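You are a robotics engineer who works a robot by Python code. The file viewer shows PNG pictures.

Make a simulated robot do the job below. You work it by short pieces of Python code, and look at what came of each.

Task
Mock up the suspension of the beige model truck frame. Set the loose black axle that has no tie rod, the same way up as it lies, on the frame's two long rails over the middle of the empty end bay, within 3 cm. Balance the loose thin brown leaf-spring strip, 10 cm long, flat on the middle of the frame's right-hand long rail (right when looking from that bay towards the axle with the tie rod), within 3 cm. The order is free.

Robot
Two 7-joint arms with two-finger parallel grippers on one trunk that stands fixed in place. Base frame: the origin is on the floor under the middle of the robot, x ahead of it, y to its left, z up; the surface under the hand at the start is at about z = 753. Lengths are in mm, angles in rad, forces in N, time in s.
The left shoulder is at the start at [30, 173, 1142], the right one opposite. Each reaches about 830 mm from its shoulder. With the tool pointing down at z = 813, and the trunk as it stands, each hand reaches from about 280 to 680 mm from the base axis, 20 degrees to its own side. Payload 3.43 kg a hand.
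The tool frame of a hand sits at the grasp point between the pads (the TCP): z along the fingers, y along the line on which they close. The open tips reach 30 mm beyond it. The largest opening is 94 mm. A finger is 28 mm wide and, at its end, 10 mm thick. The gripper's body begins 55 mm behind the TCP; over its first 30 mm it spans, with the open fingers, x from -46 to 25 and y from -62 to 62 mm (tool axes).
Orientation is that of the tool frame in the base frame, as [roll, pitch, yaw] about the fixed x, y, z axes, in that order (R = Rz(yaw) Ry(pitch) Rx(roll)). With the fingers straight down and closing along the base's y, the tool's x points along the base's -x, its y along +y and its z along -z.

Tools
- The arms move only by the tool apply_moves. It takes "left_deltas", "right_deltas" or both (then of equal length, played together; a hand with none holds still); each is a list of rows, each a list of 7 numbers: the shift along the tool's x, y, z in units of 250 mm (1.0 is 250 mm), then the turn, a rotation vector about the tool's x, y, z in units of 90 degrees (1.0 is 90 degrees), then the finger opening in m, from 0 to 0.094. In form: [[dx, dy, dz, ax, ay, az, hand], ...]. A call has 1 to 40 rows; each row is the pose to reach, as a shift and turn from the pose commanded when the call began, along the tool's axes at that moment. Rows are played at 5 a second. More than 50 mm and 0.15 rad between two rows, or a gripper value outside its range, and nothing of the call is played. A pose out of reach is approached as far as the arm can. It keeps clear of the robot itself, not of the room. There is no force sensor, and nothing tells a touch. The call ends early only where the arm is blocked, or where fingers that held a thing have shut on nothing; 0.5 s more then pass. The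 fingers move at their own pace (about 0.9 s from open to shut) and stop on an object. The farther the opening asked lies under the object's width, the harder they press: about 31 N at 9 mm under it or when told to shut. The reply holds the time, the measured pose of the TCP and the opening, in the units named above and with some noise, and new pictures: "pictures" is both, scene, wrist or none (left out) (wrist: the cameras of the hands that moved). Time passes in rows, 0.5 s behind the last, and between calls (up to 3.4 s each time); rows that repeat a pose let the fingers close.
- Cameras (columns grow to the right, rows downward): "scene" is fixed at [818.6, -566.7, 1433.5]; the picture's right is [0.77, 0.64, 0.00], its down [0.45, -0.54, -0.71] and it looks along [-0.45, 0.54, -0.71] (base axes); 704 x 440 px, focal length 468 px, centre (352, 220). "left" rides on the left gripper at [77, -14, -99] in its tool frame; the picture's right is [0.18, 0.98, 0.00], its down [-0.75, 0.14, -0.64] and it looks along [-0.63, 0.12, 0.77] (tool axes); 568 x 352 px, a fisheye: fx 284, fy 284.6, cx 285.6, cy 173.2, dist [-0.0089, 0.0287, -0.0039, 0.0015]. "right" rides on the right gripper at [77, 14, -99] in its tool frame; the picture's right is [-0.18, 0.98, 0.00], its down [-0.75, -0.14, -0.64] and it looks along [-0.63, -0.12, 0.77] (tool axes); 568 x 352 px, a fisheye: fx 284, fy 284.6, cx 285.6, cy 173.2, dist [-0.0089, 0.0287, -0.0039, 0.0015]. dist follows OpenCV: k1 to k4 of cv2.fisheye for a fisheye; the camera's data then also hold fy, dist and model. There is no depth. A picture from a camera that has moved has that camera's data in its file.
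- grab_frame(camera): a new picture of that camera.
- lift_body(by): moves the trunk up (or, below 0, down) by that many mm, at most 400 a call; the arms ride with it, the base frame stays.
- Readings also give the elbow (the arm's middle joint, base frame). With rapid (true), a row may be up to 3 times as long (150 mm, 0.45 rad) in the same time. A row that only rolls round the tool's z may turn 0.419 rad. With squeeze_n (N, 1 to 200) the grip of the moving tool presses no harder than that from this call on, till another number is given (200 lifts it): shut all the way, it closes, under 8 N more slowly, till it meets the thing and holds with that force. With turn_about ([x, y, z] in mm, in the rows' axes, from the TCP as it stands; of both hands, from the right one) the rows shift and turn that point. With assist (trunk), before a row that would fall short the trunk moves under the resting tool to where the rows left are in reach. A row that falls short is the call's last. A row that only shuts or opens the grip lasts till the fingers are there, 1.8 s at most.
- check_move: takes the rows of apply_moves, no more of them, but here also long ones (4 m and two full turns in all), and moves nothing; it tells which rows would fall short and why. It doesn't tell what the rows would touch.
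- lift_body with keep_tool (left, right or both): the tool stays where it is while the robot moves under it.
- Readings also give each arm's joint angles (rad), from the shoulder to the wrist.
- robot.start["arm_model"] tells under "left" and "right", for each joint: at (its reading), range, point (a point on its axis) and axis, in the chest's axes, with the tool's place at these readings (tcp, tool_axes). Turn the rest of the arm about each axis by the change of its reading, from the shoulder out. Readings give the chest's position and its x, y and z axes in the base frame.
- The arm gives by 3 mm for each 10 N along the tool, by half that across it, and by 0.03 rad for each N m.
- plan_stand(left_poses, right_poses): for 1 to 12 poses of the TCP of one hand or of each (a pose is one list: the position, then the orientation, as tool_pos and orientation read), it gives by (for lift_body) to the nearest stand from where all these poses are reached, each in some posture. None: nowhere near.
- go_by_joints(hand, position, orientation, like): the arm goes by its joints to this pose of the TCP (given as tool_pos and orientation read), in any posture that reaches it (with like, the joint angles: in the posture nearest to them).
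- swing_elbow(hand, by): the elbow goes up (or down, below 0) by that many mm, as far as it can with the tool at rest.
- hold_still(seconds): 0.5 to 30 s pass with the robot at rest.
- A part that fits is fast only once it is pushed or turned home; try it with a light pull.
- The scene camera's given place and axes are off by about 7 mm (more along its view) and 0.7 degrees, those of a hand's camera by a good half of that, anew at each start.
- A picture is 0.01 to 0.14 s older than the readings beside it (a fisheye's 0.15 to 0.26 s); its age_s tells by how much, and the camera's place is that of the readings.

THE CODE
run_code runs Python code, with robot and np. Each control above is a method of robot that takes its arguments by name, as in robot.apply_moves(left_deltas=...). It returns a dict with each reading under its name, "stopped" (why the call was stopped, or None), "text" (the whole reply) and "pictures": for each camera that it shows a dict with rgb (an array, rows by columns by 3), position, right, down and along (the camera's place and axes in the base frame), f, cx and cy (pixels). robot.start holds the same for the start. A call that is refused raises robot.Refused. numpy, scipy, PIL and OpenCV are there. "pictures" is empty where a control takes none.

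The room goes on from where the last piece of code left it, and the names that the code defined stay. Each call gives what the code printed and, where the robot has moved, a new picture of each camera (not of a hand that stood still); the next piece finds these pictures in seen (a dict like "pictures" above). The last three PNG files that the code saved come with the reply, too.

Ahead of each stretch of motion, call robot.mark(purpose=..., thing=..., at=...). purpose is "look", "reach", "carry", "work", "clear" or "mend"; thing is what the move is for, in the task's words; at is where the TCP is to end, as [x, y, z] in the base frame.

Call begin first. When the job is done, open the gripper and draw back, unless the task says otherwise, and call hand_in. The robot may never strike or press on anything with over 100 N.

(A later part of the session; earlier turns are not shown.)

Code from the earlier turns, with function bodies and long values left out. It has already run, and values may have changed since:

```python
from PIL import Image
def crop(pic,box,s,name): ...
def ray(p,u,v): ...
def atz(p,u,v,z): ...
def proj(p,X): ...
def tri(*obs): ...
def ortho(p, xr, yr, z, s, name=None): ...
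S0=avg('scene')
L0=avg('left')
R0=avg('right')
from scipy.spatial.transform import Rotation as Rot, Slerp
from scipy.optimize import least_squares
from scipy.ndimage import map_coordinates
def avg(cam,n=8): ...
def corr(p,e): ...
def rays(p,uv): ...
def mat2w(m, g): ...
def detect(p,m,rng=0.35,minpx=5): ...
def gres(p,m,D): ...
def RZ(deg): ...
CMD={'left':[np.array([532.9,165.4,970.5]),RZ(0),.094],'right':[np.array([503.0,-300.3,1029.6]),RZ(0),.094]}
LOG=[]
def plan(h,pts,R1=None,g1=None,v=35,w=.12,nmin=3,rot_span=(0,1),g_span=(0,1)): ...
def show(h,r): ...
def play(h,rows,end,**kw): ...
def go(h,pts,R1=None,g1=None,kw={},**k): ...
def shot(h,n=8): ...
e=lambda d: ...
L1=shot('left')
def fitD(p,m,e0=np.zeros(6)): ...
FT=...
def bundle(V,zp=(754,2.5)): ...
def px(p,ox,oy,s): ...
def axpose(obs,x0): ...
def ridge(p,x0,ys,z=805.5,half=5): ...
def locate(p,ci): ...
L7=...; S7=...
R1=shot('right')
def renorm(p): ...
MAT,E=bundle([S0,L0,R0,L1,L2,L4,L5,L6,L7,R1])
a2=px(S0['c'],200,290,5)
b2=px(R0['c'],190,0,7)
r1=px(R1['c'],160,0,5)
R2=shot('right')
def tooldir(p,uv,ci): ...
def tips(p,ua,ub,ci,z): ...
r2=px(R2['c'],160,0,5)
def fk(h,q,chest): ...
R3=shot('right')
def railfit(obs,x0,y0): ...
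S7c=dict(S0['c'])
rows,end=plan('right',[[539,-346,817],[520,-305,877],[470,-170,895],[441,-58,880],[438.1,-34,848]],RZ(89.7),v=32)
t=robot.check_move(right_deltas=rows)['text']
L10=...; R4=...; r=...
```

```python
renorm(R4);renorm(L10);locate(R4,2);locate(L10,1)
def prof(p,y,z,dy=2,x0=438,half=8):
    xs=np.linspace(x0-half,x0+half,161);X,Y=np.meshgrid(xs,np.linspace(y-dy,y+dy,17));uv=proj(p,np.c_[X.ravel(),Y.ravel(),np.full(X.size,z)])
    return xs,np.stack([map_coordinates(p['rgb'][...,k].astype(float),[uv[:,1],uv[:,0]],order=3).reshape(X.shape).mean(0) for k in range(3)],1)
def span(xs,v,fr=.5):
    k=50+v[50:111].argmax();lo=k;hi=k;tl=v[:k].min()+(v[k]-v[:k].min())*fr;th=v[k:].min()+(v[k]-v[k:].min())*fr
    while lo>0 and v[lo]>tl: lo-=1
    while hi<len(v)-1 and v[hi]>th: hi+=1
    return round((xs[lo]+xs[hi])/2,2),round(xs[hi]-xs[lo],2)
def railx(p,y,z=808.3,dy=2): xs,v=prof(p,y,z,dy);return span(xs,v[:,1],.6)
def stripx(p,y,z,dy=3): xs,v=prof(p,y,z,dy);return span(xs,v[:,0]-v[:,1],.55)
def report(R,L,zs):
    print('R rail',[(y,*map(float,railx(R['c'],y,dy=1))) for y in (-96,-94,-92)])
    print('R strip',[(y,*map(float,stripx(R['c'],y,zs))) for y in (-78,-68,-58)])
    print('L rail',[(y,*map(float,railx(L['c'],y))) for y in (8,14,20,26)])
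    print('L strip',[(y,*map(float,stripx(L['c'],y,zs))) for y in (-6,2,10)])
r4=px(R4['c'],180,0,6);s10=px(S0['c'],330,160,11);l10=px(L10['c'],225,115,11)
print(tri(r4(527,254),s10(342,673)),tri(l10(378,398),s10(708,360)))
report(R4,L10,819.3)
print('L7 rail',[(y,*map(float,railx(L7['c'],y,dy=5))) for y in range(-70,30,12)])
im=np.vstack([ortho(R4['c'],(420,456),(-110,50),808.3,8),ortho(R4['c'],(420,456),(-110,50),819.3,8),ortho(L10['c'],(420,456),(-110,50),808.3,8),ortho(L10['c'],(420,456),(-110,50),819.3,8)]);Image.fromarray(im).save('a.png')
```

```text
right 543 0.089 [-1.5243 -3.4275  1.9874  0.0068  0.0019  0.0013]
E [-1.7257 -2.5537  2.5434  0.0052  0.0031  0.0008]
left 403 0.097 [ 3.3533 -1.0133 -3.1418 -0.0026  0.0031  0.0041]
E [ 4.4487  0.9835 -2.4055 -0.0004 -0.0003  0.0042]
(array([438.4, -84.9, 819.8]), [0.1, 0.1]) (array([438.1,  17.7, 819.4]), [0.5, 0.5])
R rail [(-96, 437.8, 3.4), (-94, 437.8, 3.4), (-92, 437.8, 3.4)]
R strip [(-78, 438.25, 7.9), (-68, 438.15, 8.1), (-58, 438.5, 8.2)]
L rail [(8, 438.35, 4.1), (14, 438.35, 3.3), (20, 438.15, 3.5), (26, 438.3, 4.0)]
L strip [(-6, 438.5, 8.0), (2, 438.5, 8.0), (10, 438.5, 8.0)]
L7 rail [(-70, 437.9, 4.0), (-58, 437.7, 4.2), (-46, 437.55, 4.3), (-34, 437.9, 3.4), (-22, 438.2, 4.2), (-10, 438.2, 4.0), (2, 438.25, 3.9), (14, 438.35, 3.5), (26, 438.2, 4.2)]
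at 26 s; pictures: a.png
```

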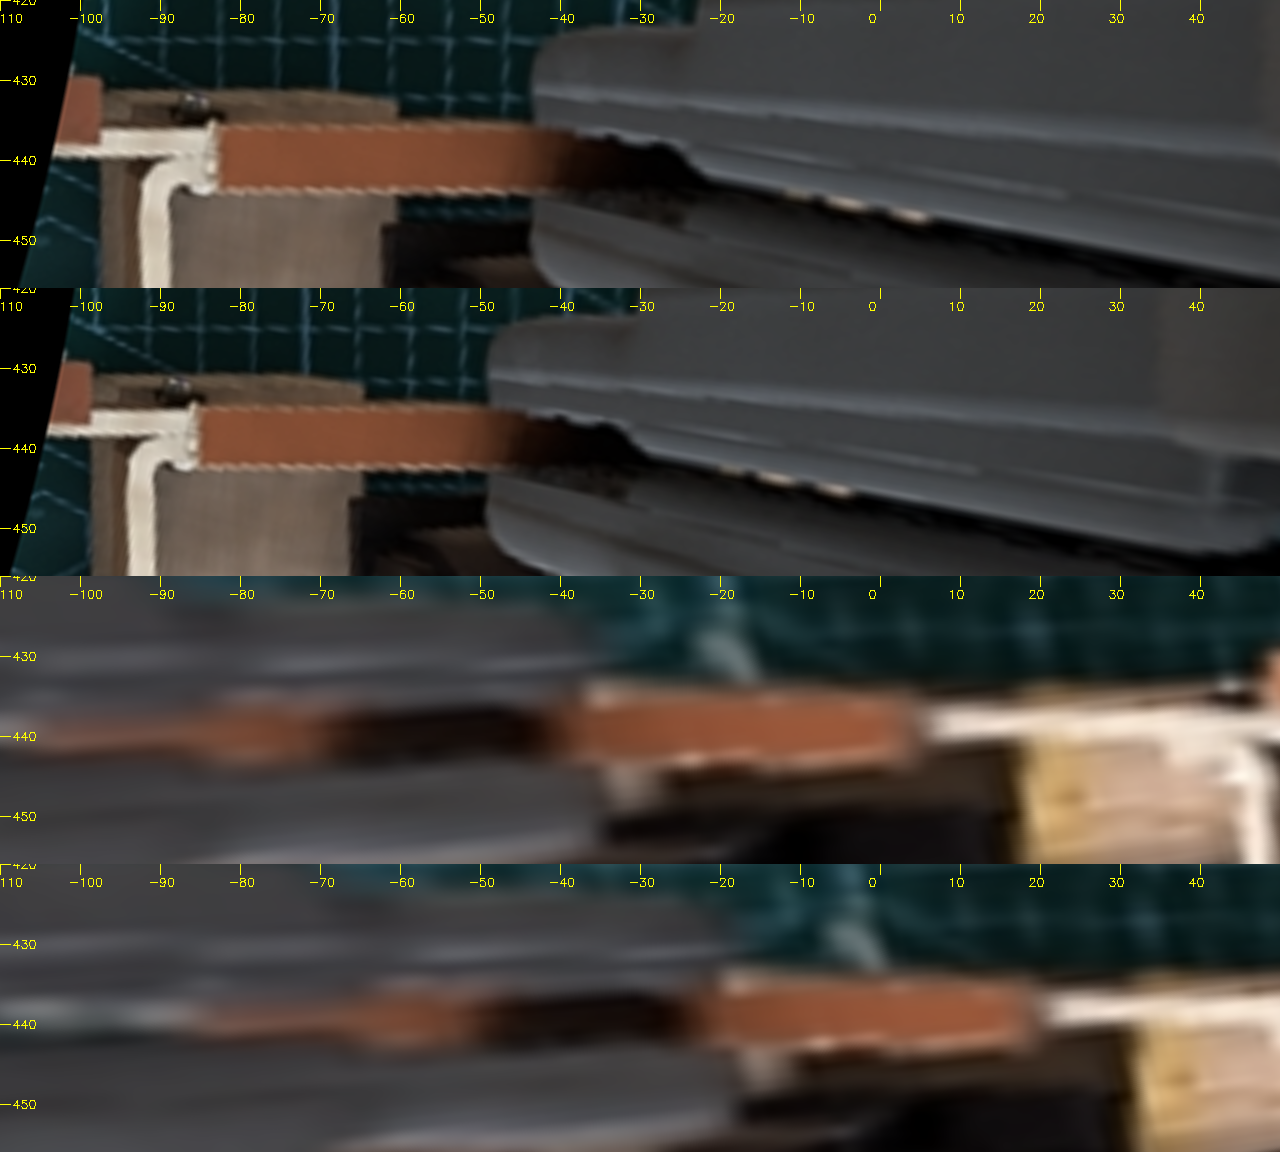

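```python
r=go('right',[CMD['right'][0]+[-.3,0,-8.9]],v=3.5);print(r['chest axes'])
R5=shot('right');crop(R5,(180,0,400,200),6,'a.png');S11=shot('scene');crop(S11,(330,160,430,250),11,'b.png');L11=shot('left');crop(L11,(225,115,305,210),11,'c.png')
renorm(R5);renorm(L11);locate(R5,2);locate(L11,1);report(R5,L11,810.7)
print(R5['c']['position']-R4['c']['position'])
```

```text
t 26.8 stopped None pos [438.1, -33.0, 841.3] err [0.3 1.  2.2] rot err [ 0.003  -0.0026  0.003 ] grip 6.7 q [-0.209, 1.037, 0.035, 1.796, -0.792, 0.531, -0.606] chest [-0.3, -0.1, 1143.1]
[[1.0, 0.0, 0.0004], [0.0, 1.0, 0.0], [-0.0004, 0.0, 1.0]]
cam in tool [ 78.03  14.47 -99.37] [-0.1839  0.9829 -0.0017] [-0.6306 -0.1167  0.7673]
cam in tool [ 77.16 -13.14 -98.9 ] [0.1844 0.9829 0.0006] [-0.6311  0.118   0.7667]
right 526 0.077 [-1.9411 -3.6957  2.7856  0.0055  0.0053  0.0024]
E [-1.7257 -2.5537  2.5434  0.0052  0.0031  0.0008]
left 387 0.095 [ 3.5947 -1.0965 -3.1283 -0.0027  0.0028  0.004 ]
E [ 4.4487  0.9835 -2.4055 -0.0004 -0.0003  0.0042]
R rail [(-96, 437.8, 3.4), (-94, 437.8, 3.4), (-92, 437.8, 3.4)]
R strip [(-78, 437.9, 7.6), (-68, 437.85, 7.7), (-58, 438.25, 7.9)]
L rail [(8, 438.55, 8.1), (14, 438.7, 9.0), (20, 438.25, 4.7), (26, 438.45, 3.5)]
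L strip [(-6, 438.0, 8.2), (2, 438.05, 7.9), (10, 438.1, 7.8)]
[-0.5143624   0.7355059  -8.14532036]
at 27 s; pictures: scene, right, a.png, b.png, c.png
```

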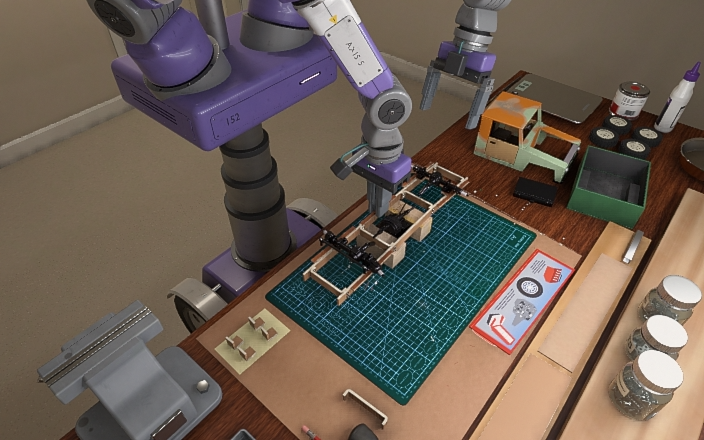

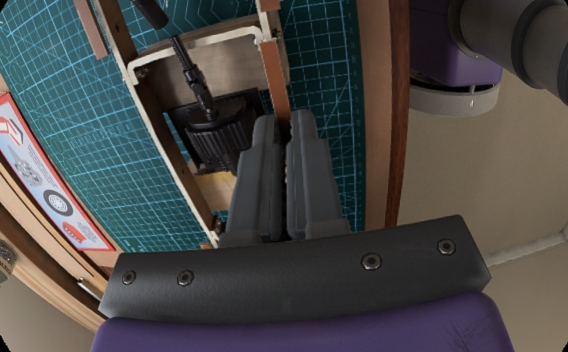

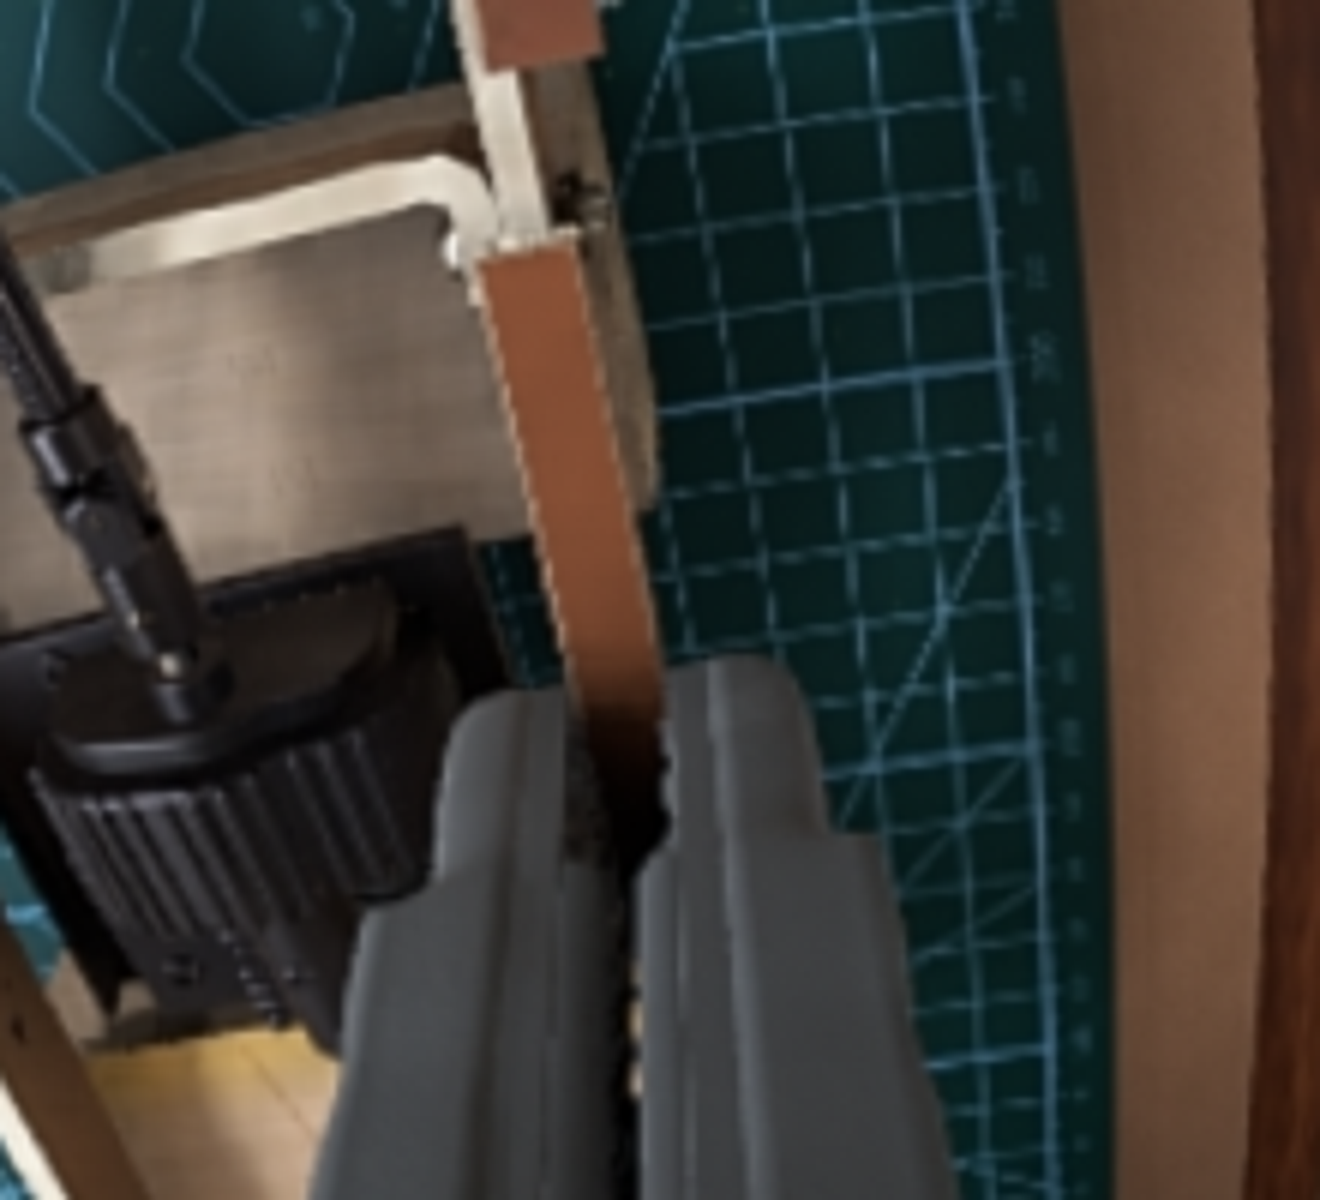

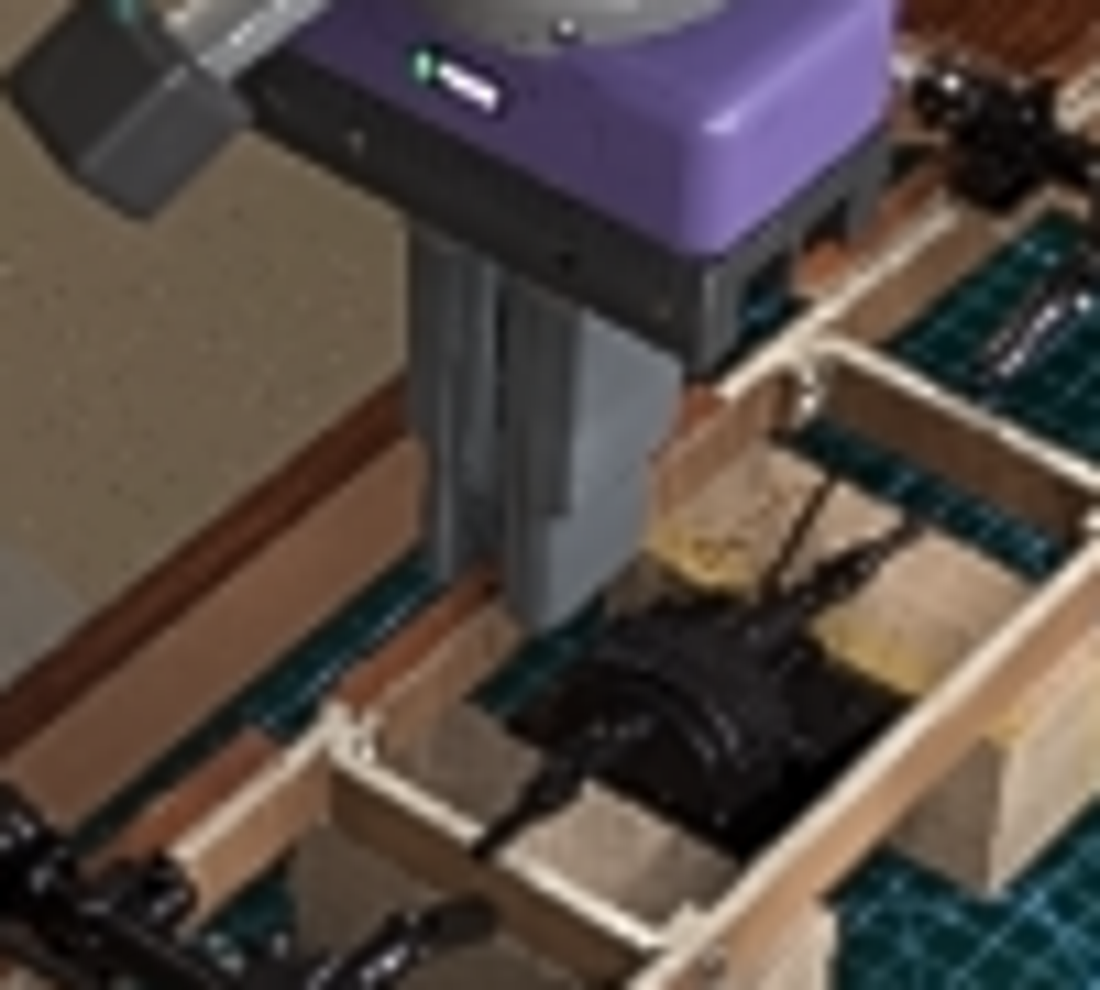

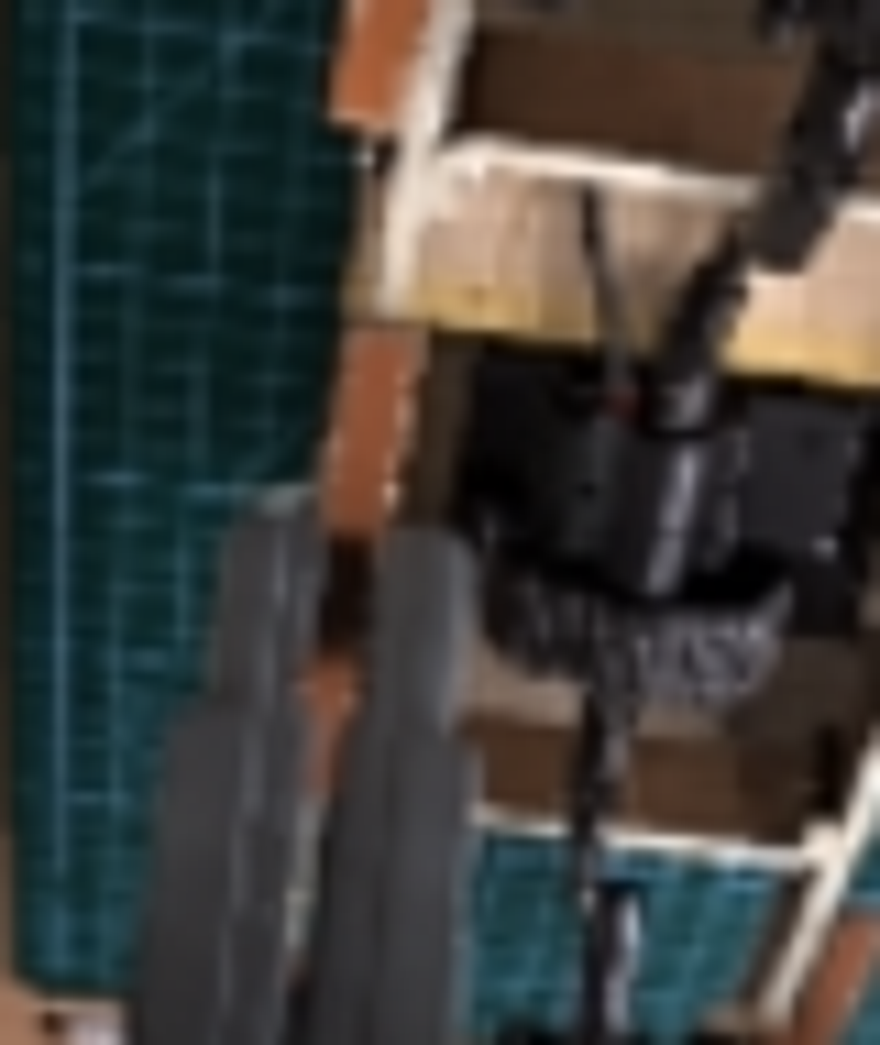

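```python
robot.mark(purpose='clear',thing='loose thin brown leaf-spring strip',at=[438,-120,960])
tg=CMD['right'][0]+[0,0,.9];dz=-.9/250
r=play('right',[[0,0,dz,0,0,0,0.],[0,0,dz,0,0,0,.016]],[tg,CMD['right'][1],.016]);print(r['chest axes'])
R6=shot('right');crop(R6,(180,0,400,200),6,'a.png');L12=shot('left');crop(L12,(225,115,305,210),11,'c.png')
renorm(R6);renorm(L12);locate(R6,2);locate(L12,1);report(R6,L12,811)
```

```text
t 27.5 stopped None pos [438.2, -33.6, 840.0] err [0.4 0.4 0. ] rot err [ 0.003  -0.0026  0.003 ] grip 15.6 q [-0.209, 1.037, 0.031, 1.799, -0.796, 0.525, -0.602] chest [0.2, -0.1, 1143.0]
[[1.0, 0.0, -0.0001], [0.0, 1.0, 0.0], [0.0001, 0.0, 1.0]]
cam in tool [ 76.63  14.37 -99.47] [-0.1843  0.9828 -0.002 ] [-0.6305 -0.1167  0.7673]
cam in tool [ 77.22 -13.04 -99.02] [0.1845 0.9828 0.0011] [-0.6312  0.1176  0.7667]
right 535 0.077 [-1.2123 -2.5742  2.3367  0.0071  0.003   0.0012]
E [-1.7257 -2.5537  2.5434  0.0052  0.0031  0.0008]
left 386 0.093 [ 3.1004 -1.0416 -3.3351 -0.0027  0.0032  0.0043]
E [ 4.4487  0.9835 -2.4055 -0.0004 -0.0003  0.0042]
R rail [(-96, 437.8, 3.4), (-94, 437.8, 3.4), (-92, 437.85, 3.5)]
R strip [(-78, 437.7, 7.6), (-68, 437.7, 7.6), (-58, 438.0, 7.8)]
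L rail [(8, 438.4, 8.2), (14, 438.6, 9.0), (20, 438.05, 4.3), (26, 438.35, 3.7)]
L strip [(-6, 437.95, 8.3), (2, 437.95, 7.9), (10, 438.0, 7.8)]
at 28 s; pictures: scene, right, a.png, c.png
```

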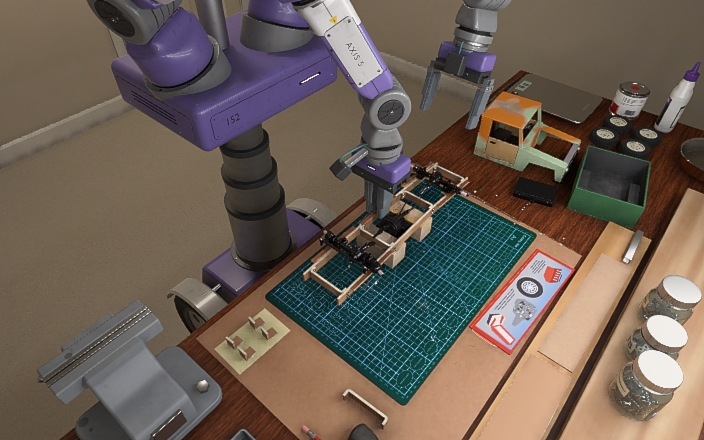

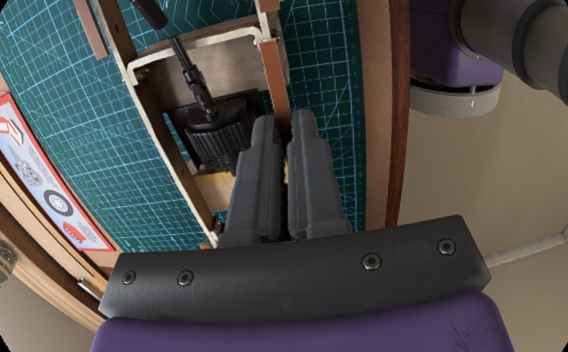

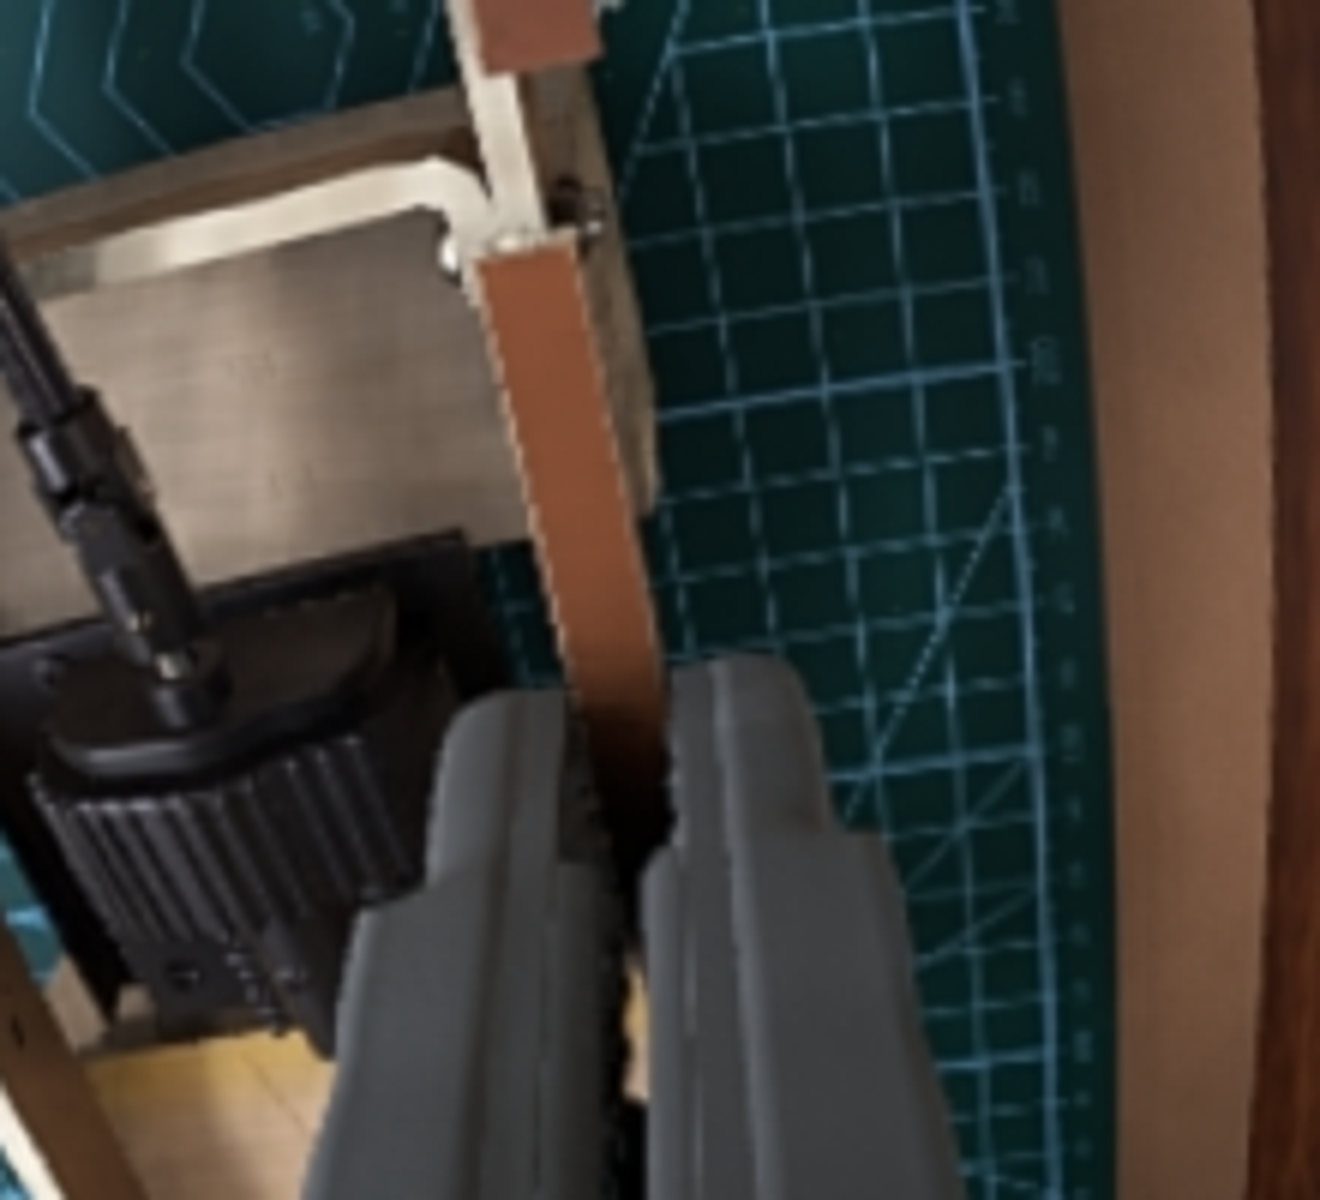

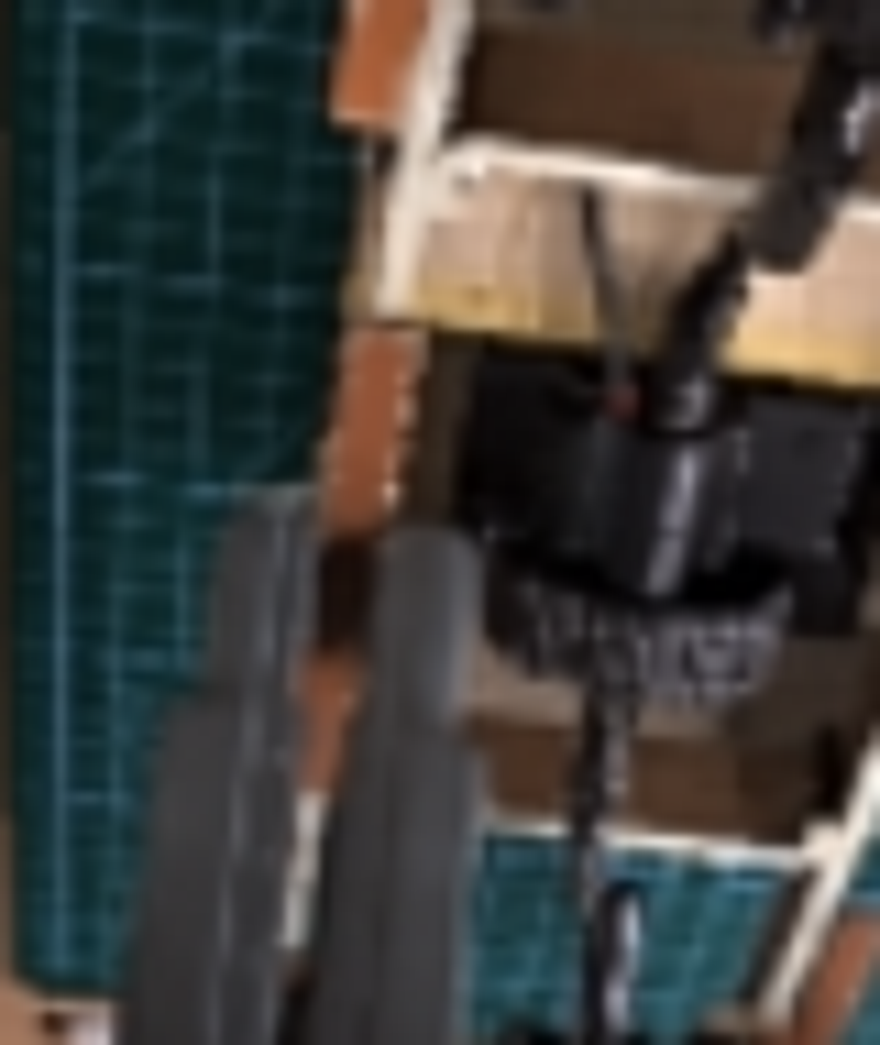

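```python
robot.mark(purpose='clear',thing='loose thin brown leaf-spring strip',at=[438,-85,965])
rows,end=plan('right',[[437.8,-34,872],[437.8,-50,925],[437.8,-85,965]],g1=.094,v=25,g_span=(.18,.8))
t=robot.check_move(right_deltas=rows)['text'];print(len(rows),t)
if 'every row' in t:
    r=play('right',rows,end)
    R7=shot('right');crop(R7,(170,0,390,200),6,'a.png');S13=shot('scene');crop(S13,(290,140,500,310),6,'b.png');L13=shot('left');crop(L13,(220,20,390,215),6,'c.png')
    renorm(R7);renorm(L13);locate(R7,2);locate(L13,1);report(R7,L13,811)
    print([(y,*map(float,stripx(R7['c'],y,811))) for y in (-40,-20,0,10)],[(y,*map(float,railx(R7['c'],y))) for y in (26,30)])
```

```text
8 every row is in reach
t 29.4 stopped None pos [437.8, -83.8, 967.2] err [0.  1.2 2.2] rot err [-0.003  -0.0006  0.001 ] grip 94.0 q [-0.105, 0.684, 0.155, 1.901, -0.665, 0.763, -0.805] chest [0.1, -0.2, 1143.0]
cam in tool [ 77.66  14.52 -98.58] [-0.1846  0.9828  0.0022] [-0.6325 -0.1205  0.7651]
cam in tool [ 77.16 -13.04 -98.9 ] [0.1845 0.9829 0.0011] [-0.6312  0.1177  0.7667]
right 478 0.097 [-0.7383 -4.0553  7.1981  0.0044  0.0038 -0.0005]
E [-1.7257 -2.5537  2.5434  0.0052  0.0031  0.0008]
left 403 0.085 [ 3.4176 -1.0205 -3.4158 -0.0031  0.0025  0.0036]
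E [ 4.4487  0.9835 -2.4055 -0.0004 -0.0003  0.0042]
R rail [(-96, 438.0, 3.4), (-94, 437.95, 3.5), (-92, 437.85, 3.5)]
R strip [(-78, 437.55, 7.9), (-68, 437.5, 8.0), (-58, 438.15, 7.9)]
L rail [(8, 438.4, 8.4), (14, 438.75, 8.9), (20, 438.05, 4.3), (26, 438.35, 3.7)]
L strip [(-6, 437.9, 8.0), (2, 438.0, 7.8), (10, 437.95, 7.7)]
[(-40, 438.25, 7.9), (-20, 437.85, 8.1), (0, 437.5, 8.2), (10, 437.6, 8.0)] [(26, 438.55, 3.9), (30, 438.5, 3.6)]
at 29 s; pictures: scene, right, a.png, b.png, c.png
```

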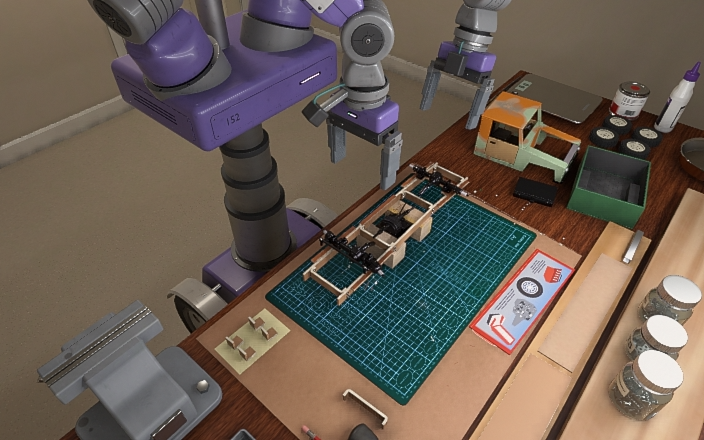

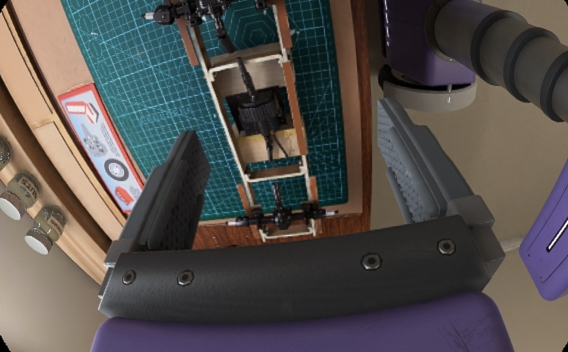

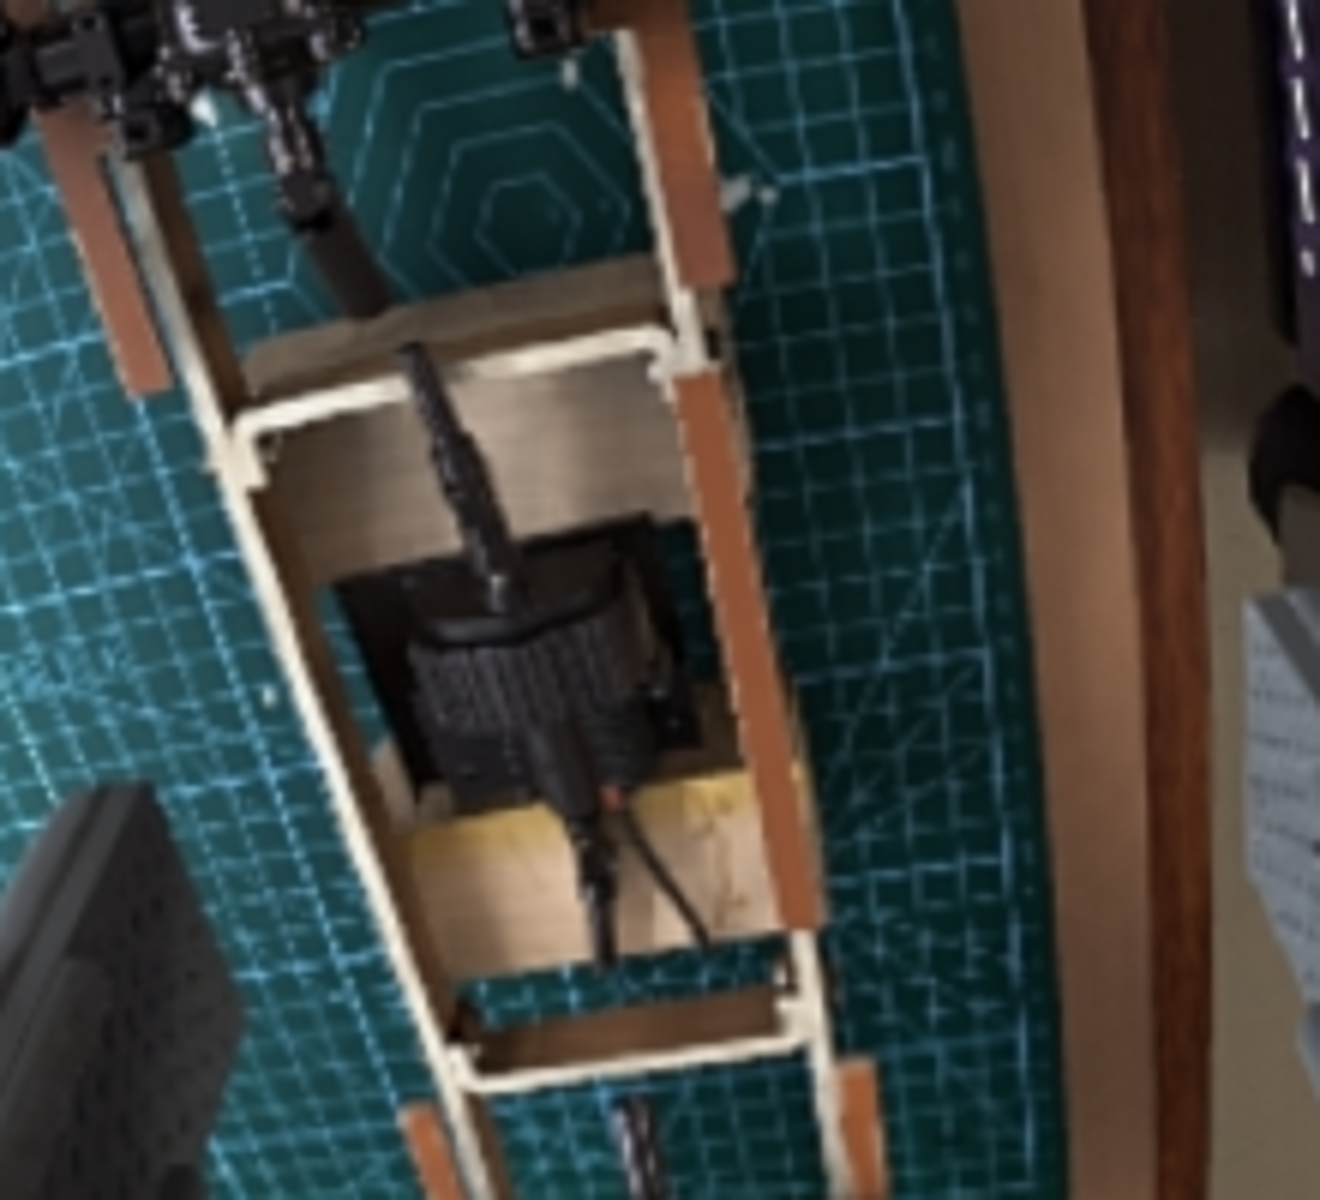

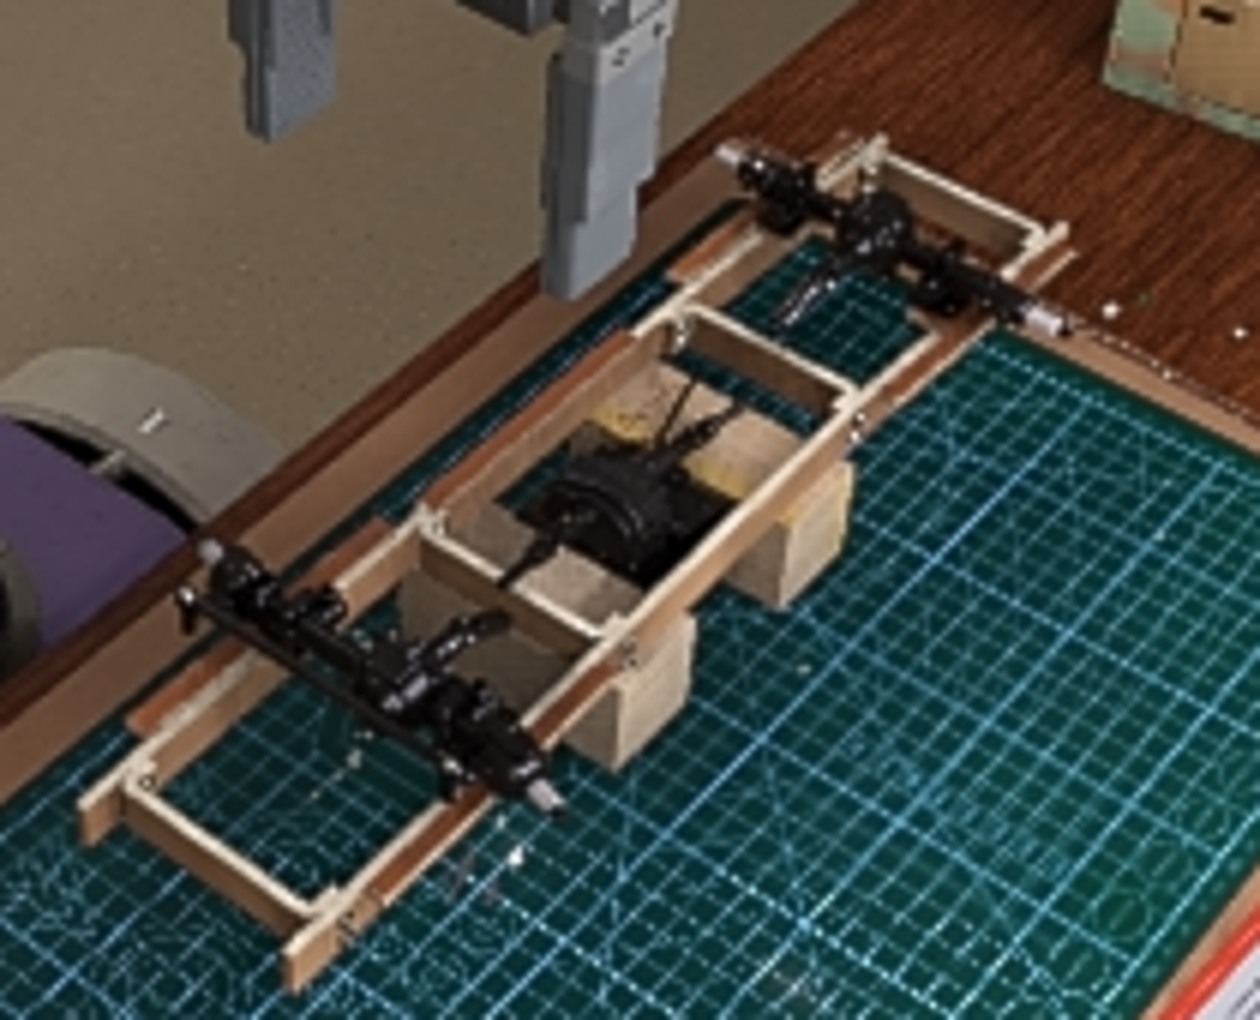

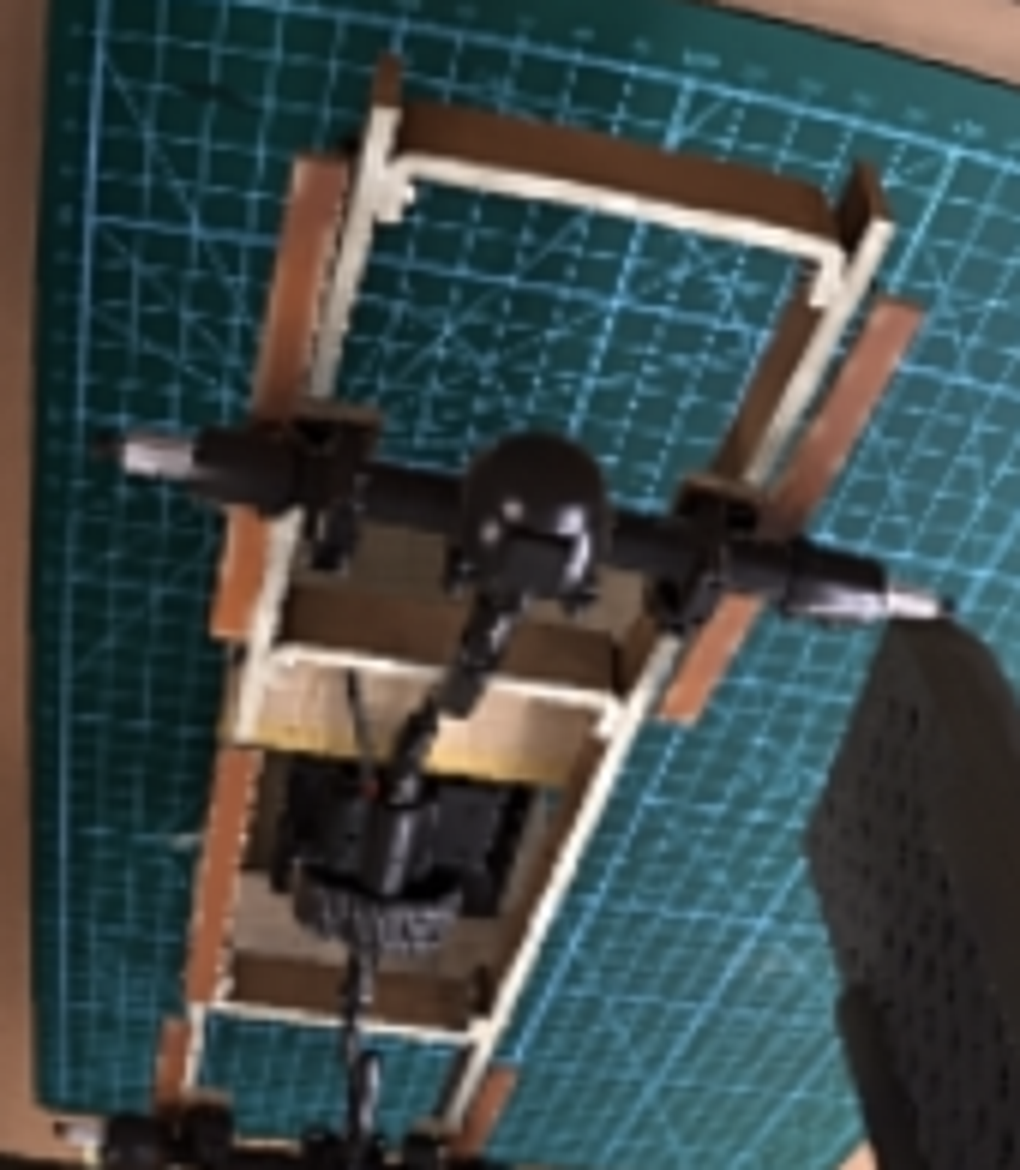

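```python
r=robot.hold_still(seconds=2);LOG.append(('right',r,CMD['right']))
S14=shot('scene');R8=shot('right');L14=shot('left');renorm(R8);renorm(L14);locate(R8,2);locate(L14,1);report(R8,L14,811)
s=px(S0['c'],290,140,6);l=px(L13['c'],220,20,6);q=px(R7['c'],170,0,6)
print('axle ends',tri(s(730,155),l(158,456)),tri(s(1045,319),l(914,603)))
print('bay cross members',atz(*l(615,207),808.3).round(),atz(*l(430,675),808.3).round())
print('strip ends',tri(s(430,502),l(203,1001),q(694,376)),tri(s(630,335),l(240,748),q(802,926)))
print('rail ends',atz(*s(82,801),808.3).round(),atz(*l(386,107),808.3).round())
df=np.abs(S14['rgb'].astype(int)-S0['rgb']).clip(0,85)*3
Image.fromarray(np.vstack([S14['rgb'],df.astype(np.uint8)])).resize((1056,1320)).save('a.png');crop(R8,(170,0,390,250),5,'b.png')
```

```text
cam in tool [ 77.66  14.52 -98.58] [-0.1851  0.9827  0.0021] [-0.6321 -0.1207  0.7654]
cam in tool [ 77.16 -13.04 -98.9 ] [0.1844 0.9829 0.0009] [-0.6312  0.1177  0.7667]
right 497 0.093 [-2.3413 -4.4242  3.1061  0.006   0.0037  0.0007]
E [-1.7257 -2.5537  2.5434  0.0052  0.0031  0.0008]
left 411 0.1 [ 3.3845 -0.9239 -3.2356 -0.0027  0.0028  0.0039]
E [ 4.4487  0.9835 -2.4055 -0.0004 -0.0003  0.0042]
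R rail [(-96, 438.05, 3.7), (-94, 437.95, 3.7), (-92, 437.9, 3.4)]
R strip [(-78, 437.5, 8.0), (-68, 437.65, 7.9), (-58, 438.1, 7.8)]
L rail [(8, 438.45, 8.3), (14, 438.25, 8.7), (20, 437.8, 4.0), (26, 438.3, 3.8)]
L strip [(-6, 437.9, 8.2), (2, 437.95, 7.7), (10, 438.0, 7.8)]
axle ends (array([417.5, 104.9, 822.6]), [0.4, 0.4]) (array([543.5, 101.1, 822.6]), [0.7, 0.7])
bay cross members [478. 155. 808.] [471.  46. 808.]
strip ends (array([438.5, -83.5, 811.7]), [0.6, 0.4, 0.7]) (array([438.3,  19.2, 810.7]), [0.4, 0.2, 0.4])
rail ends [ 437. -233.  808.] [443. 165. 808.]
at 31 s; pictures: scene, a.png, b.png
```

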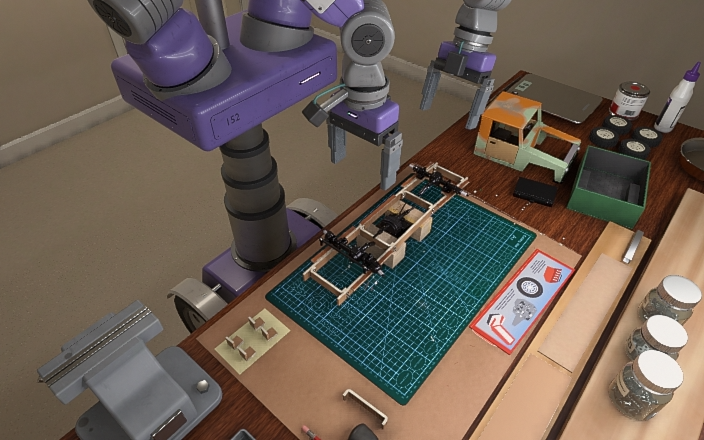

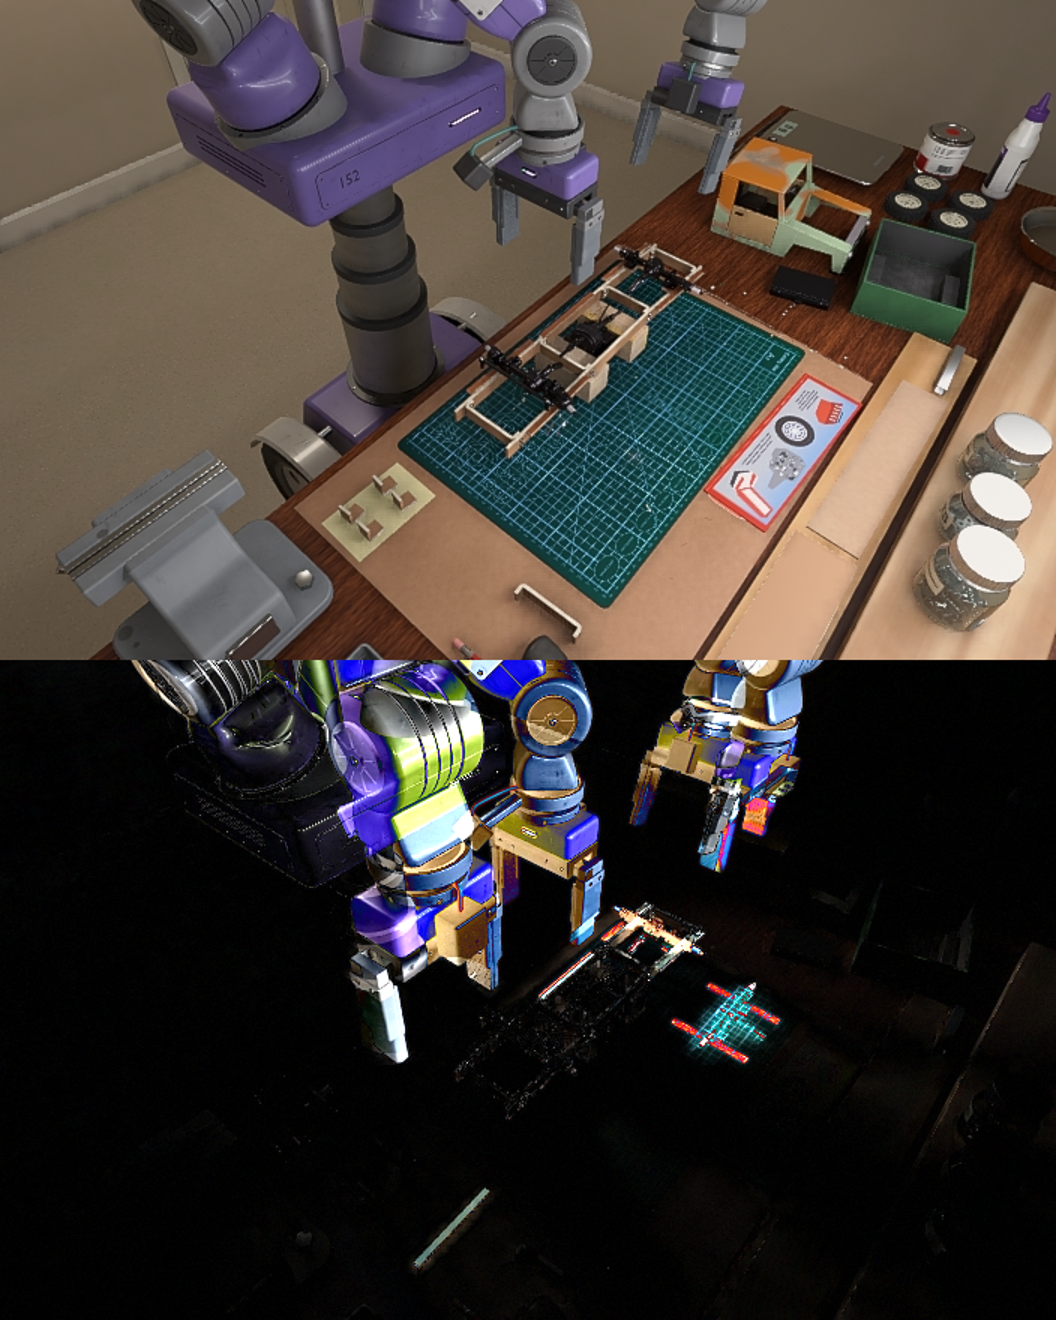

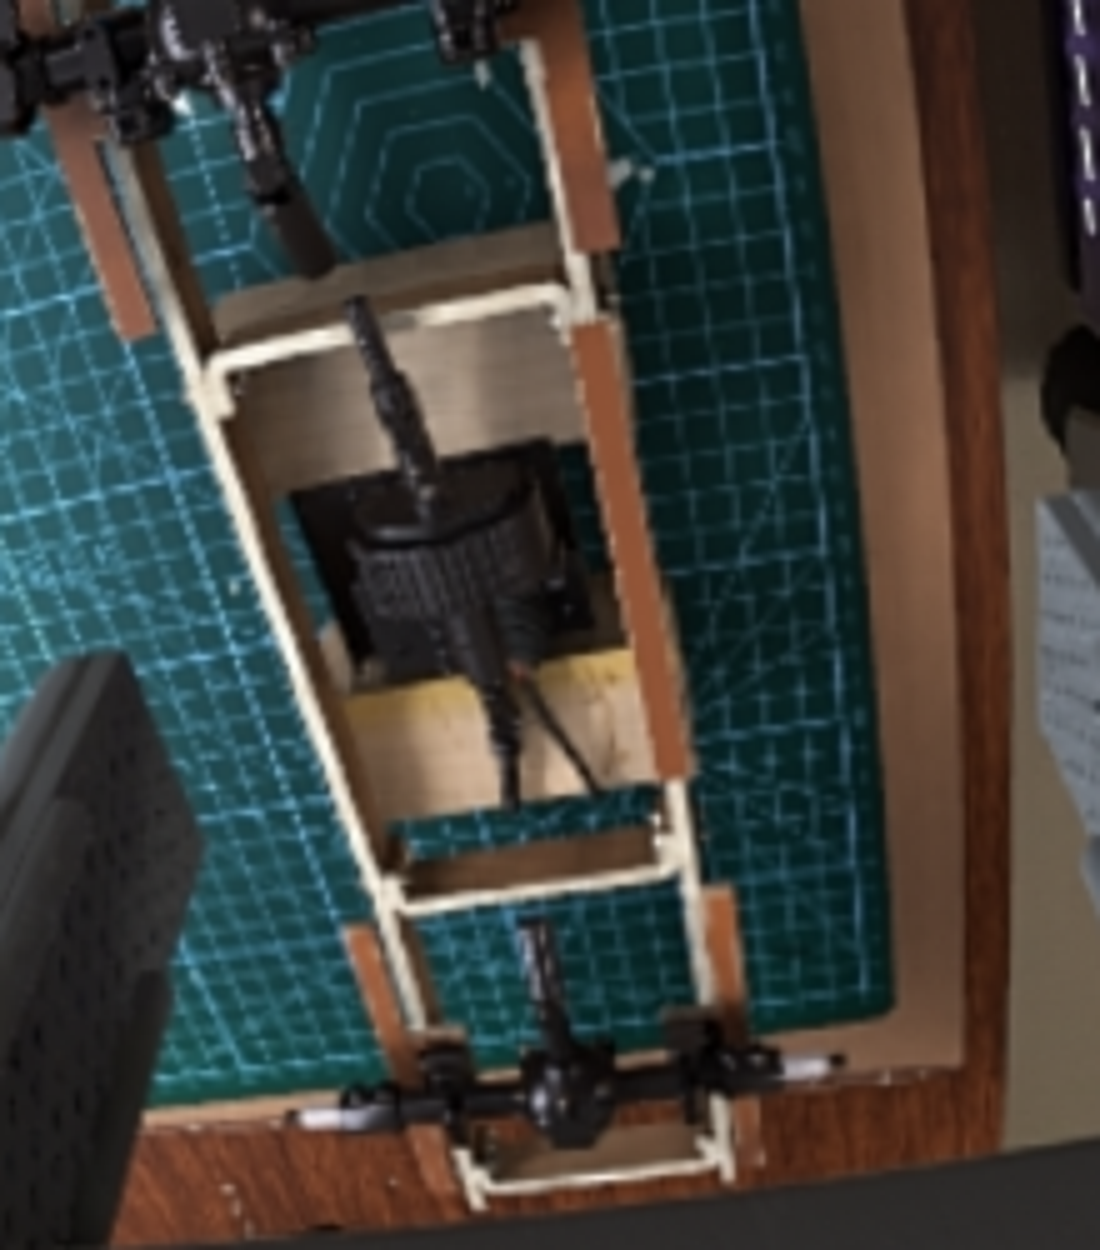

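Request:
hand_in()

```text
Handed in.
```

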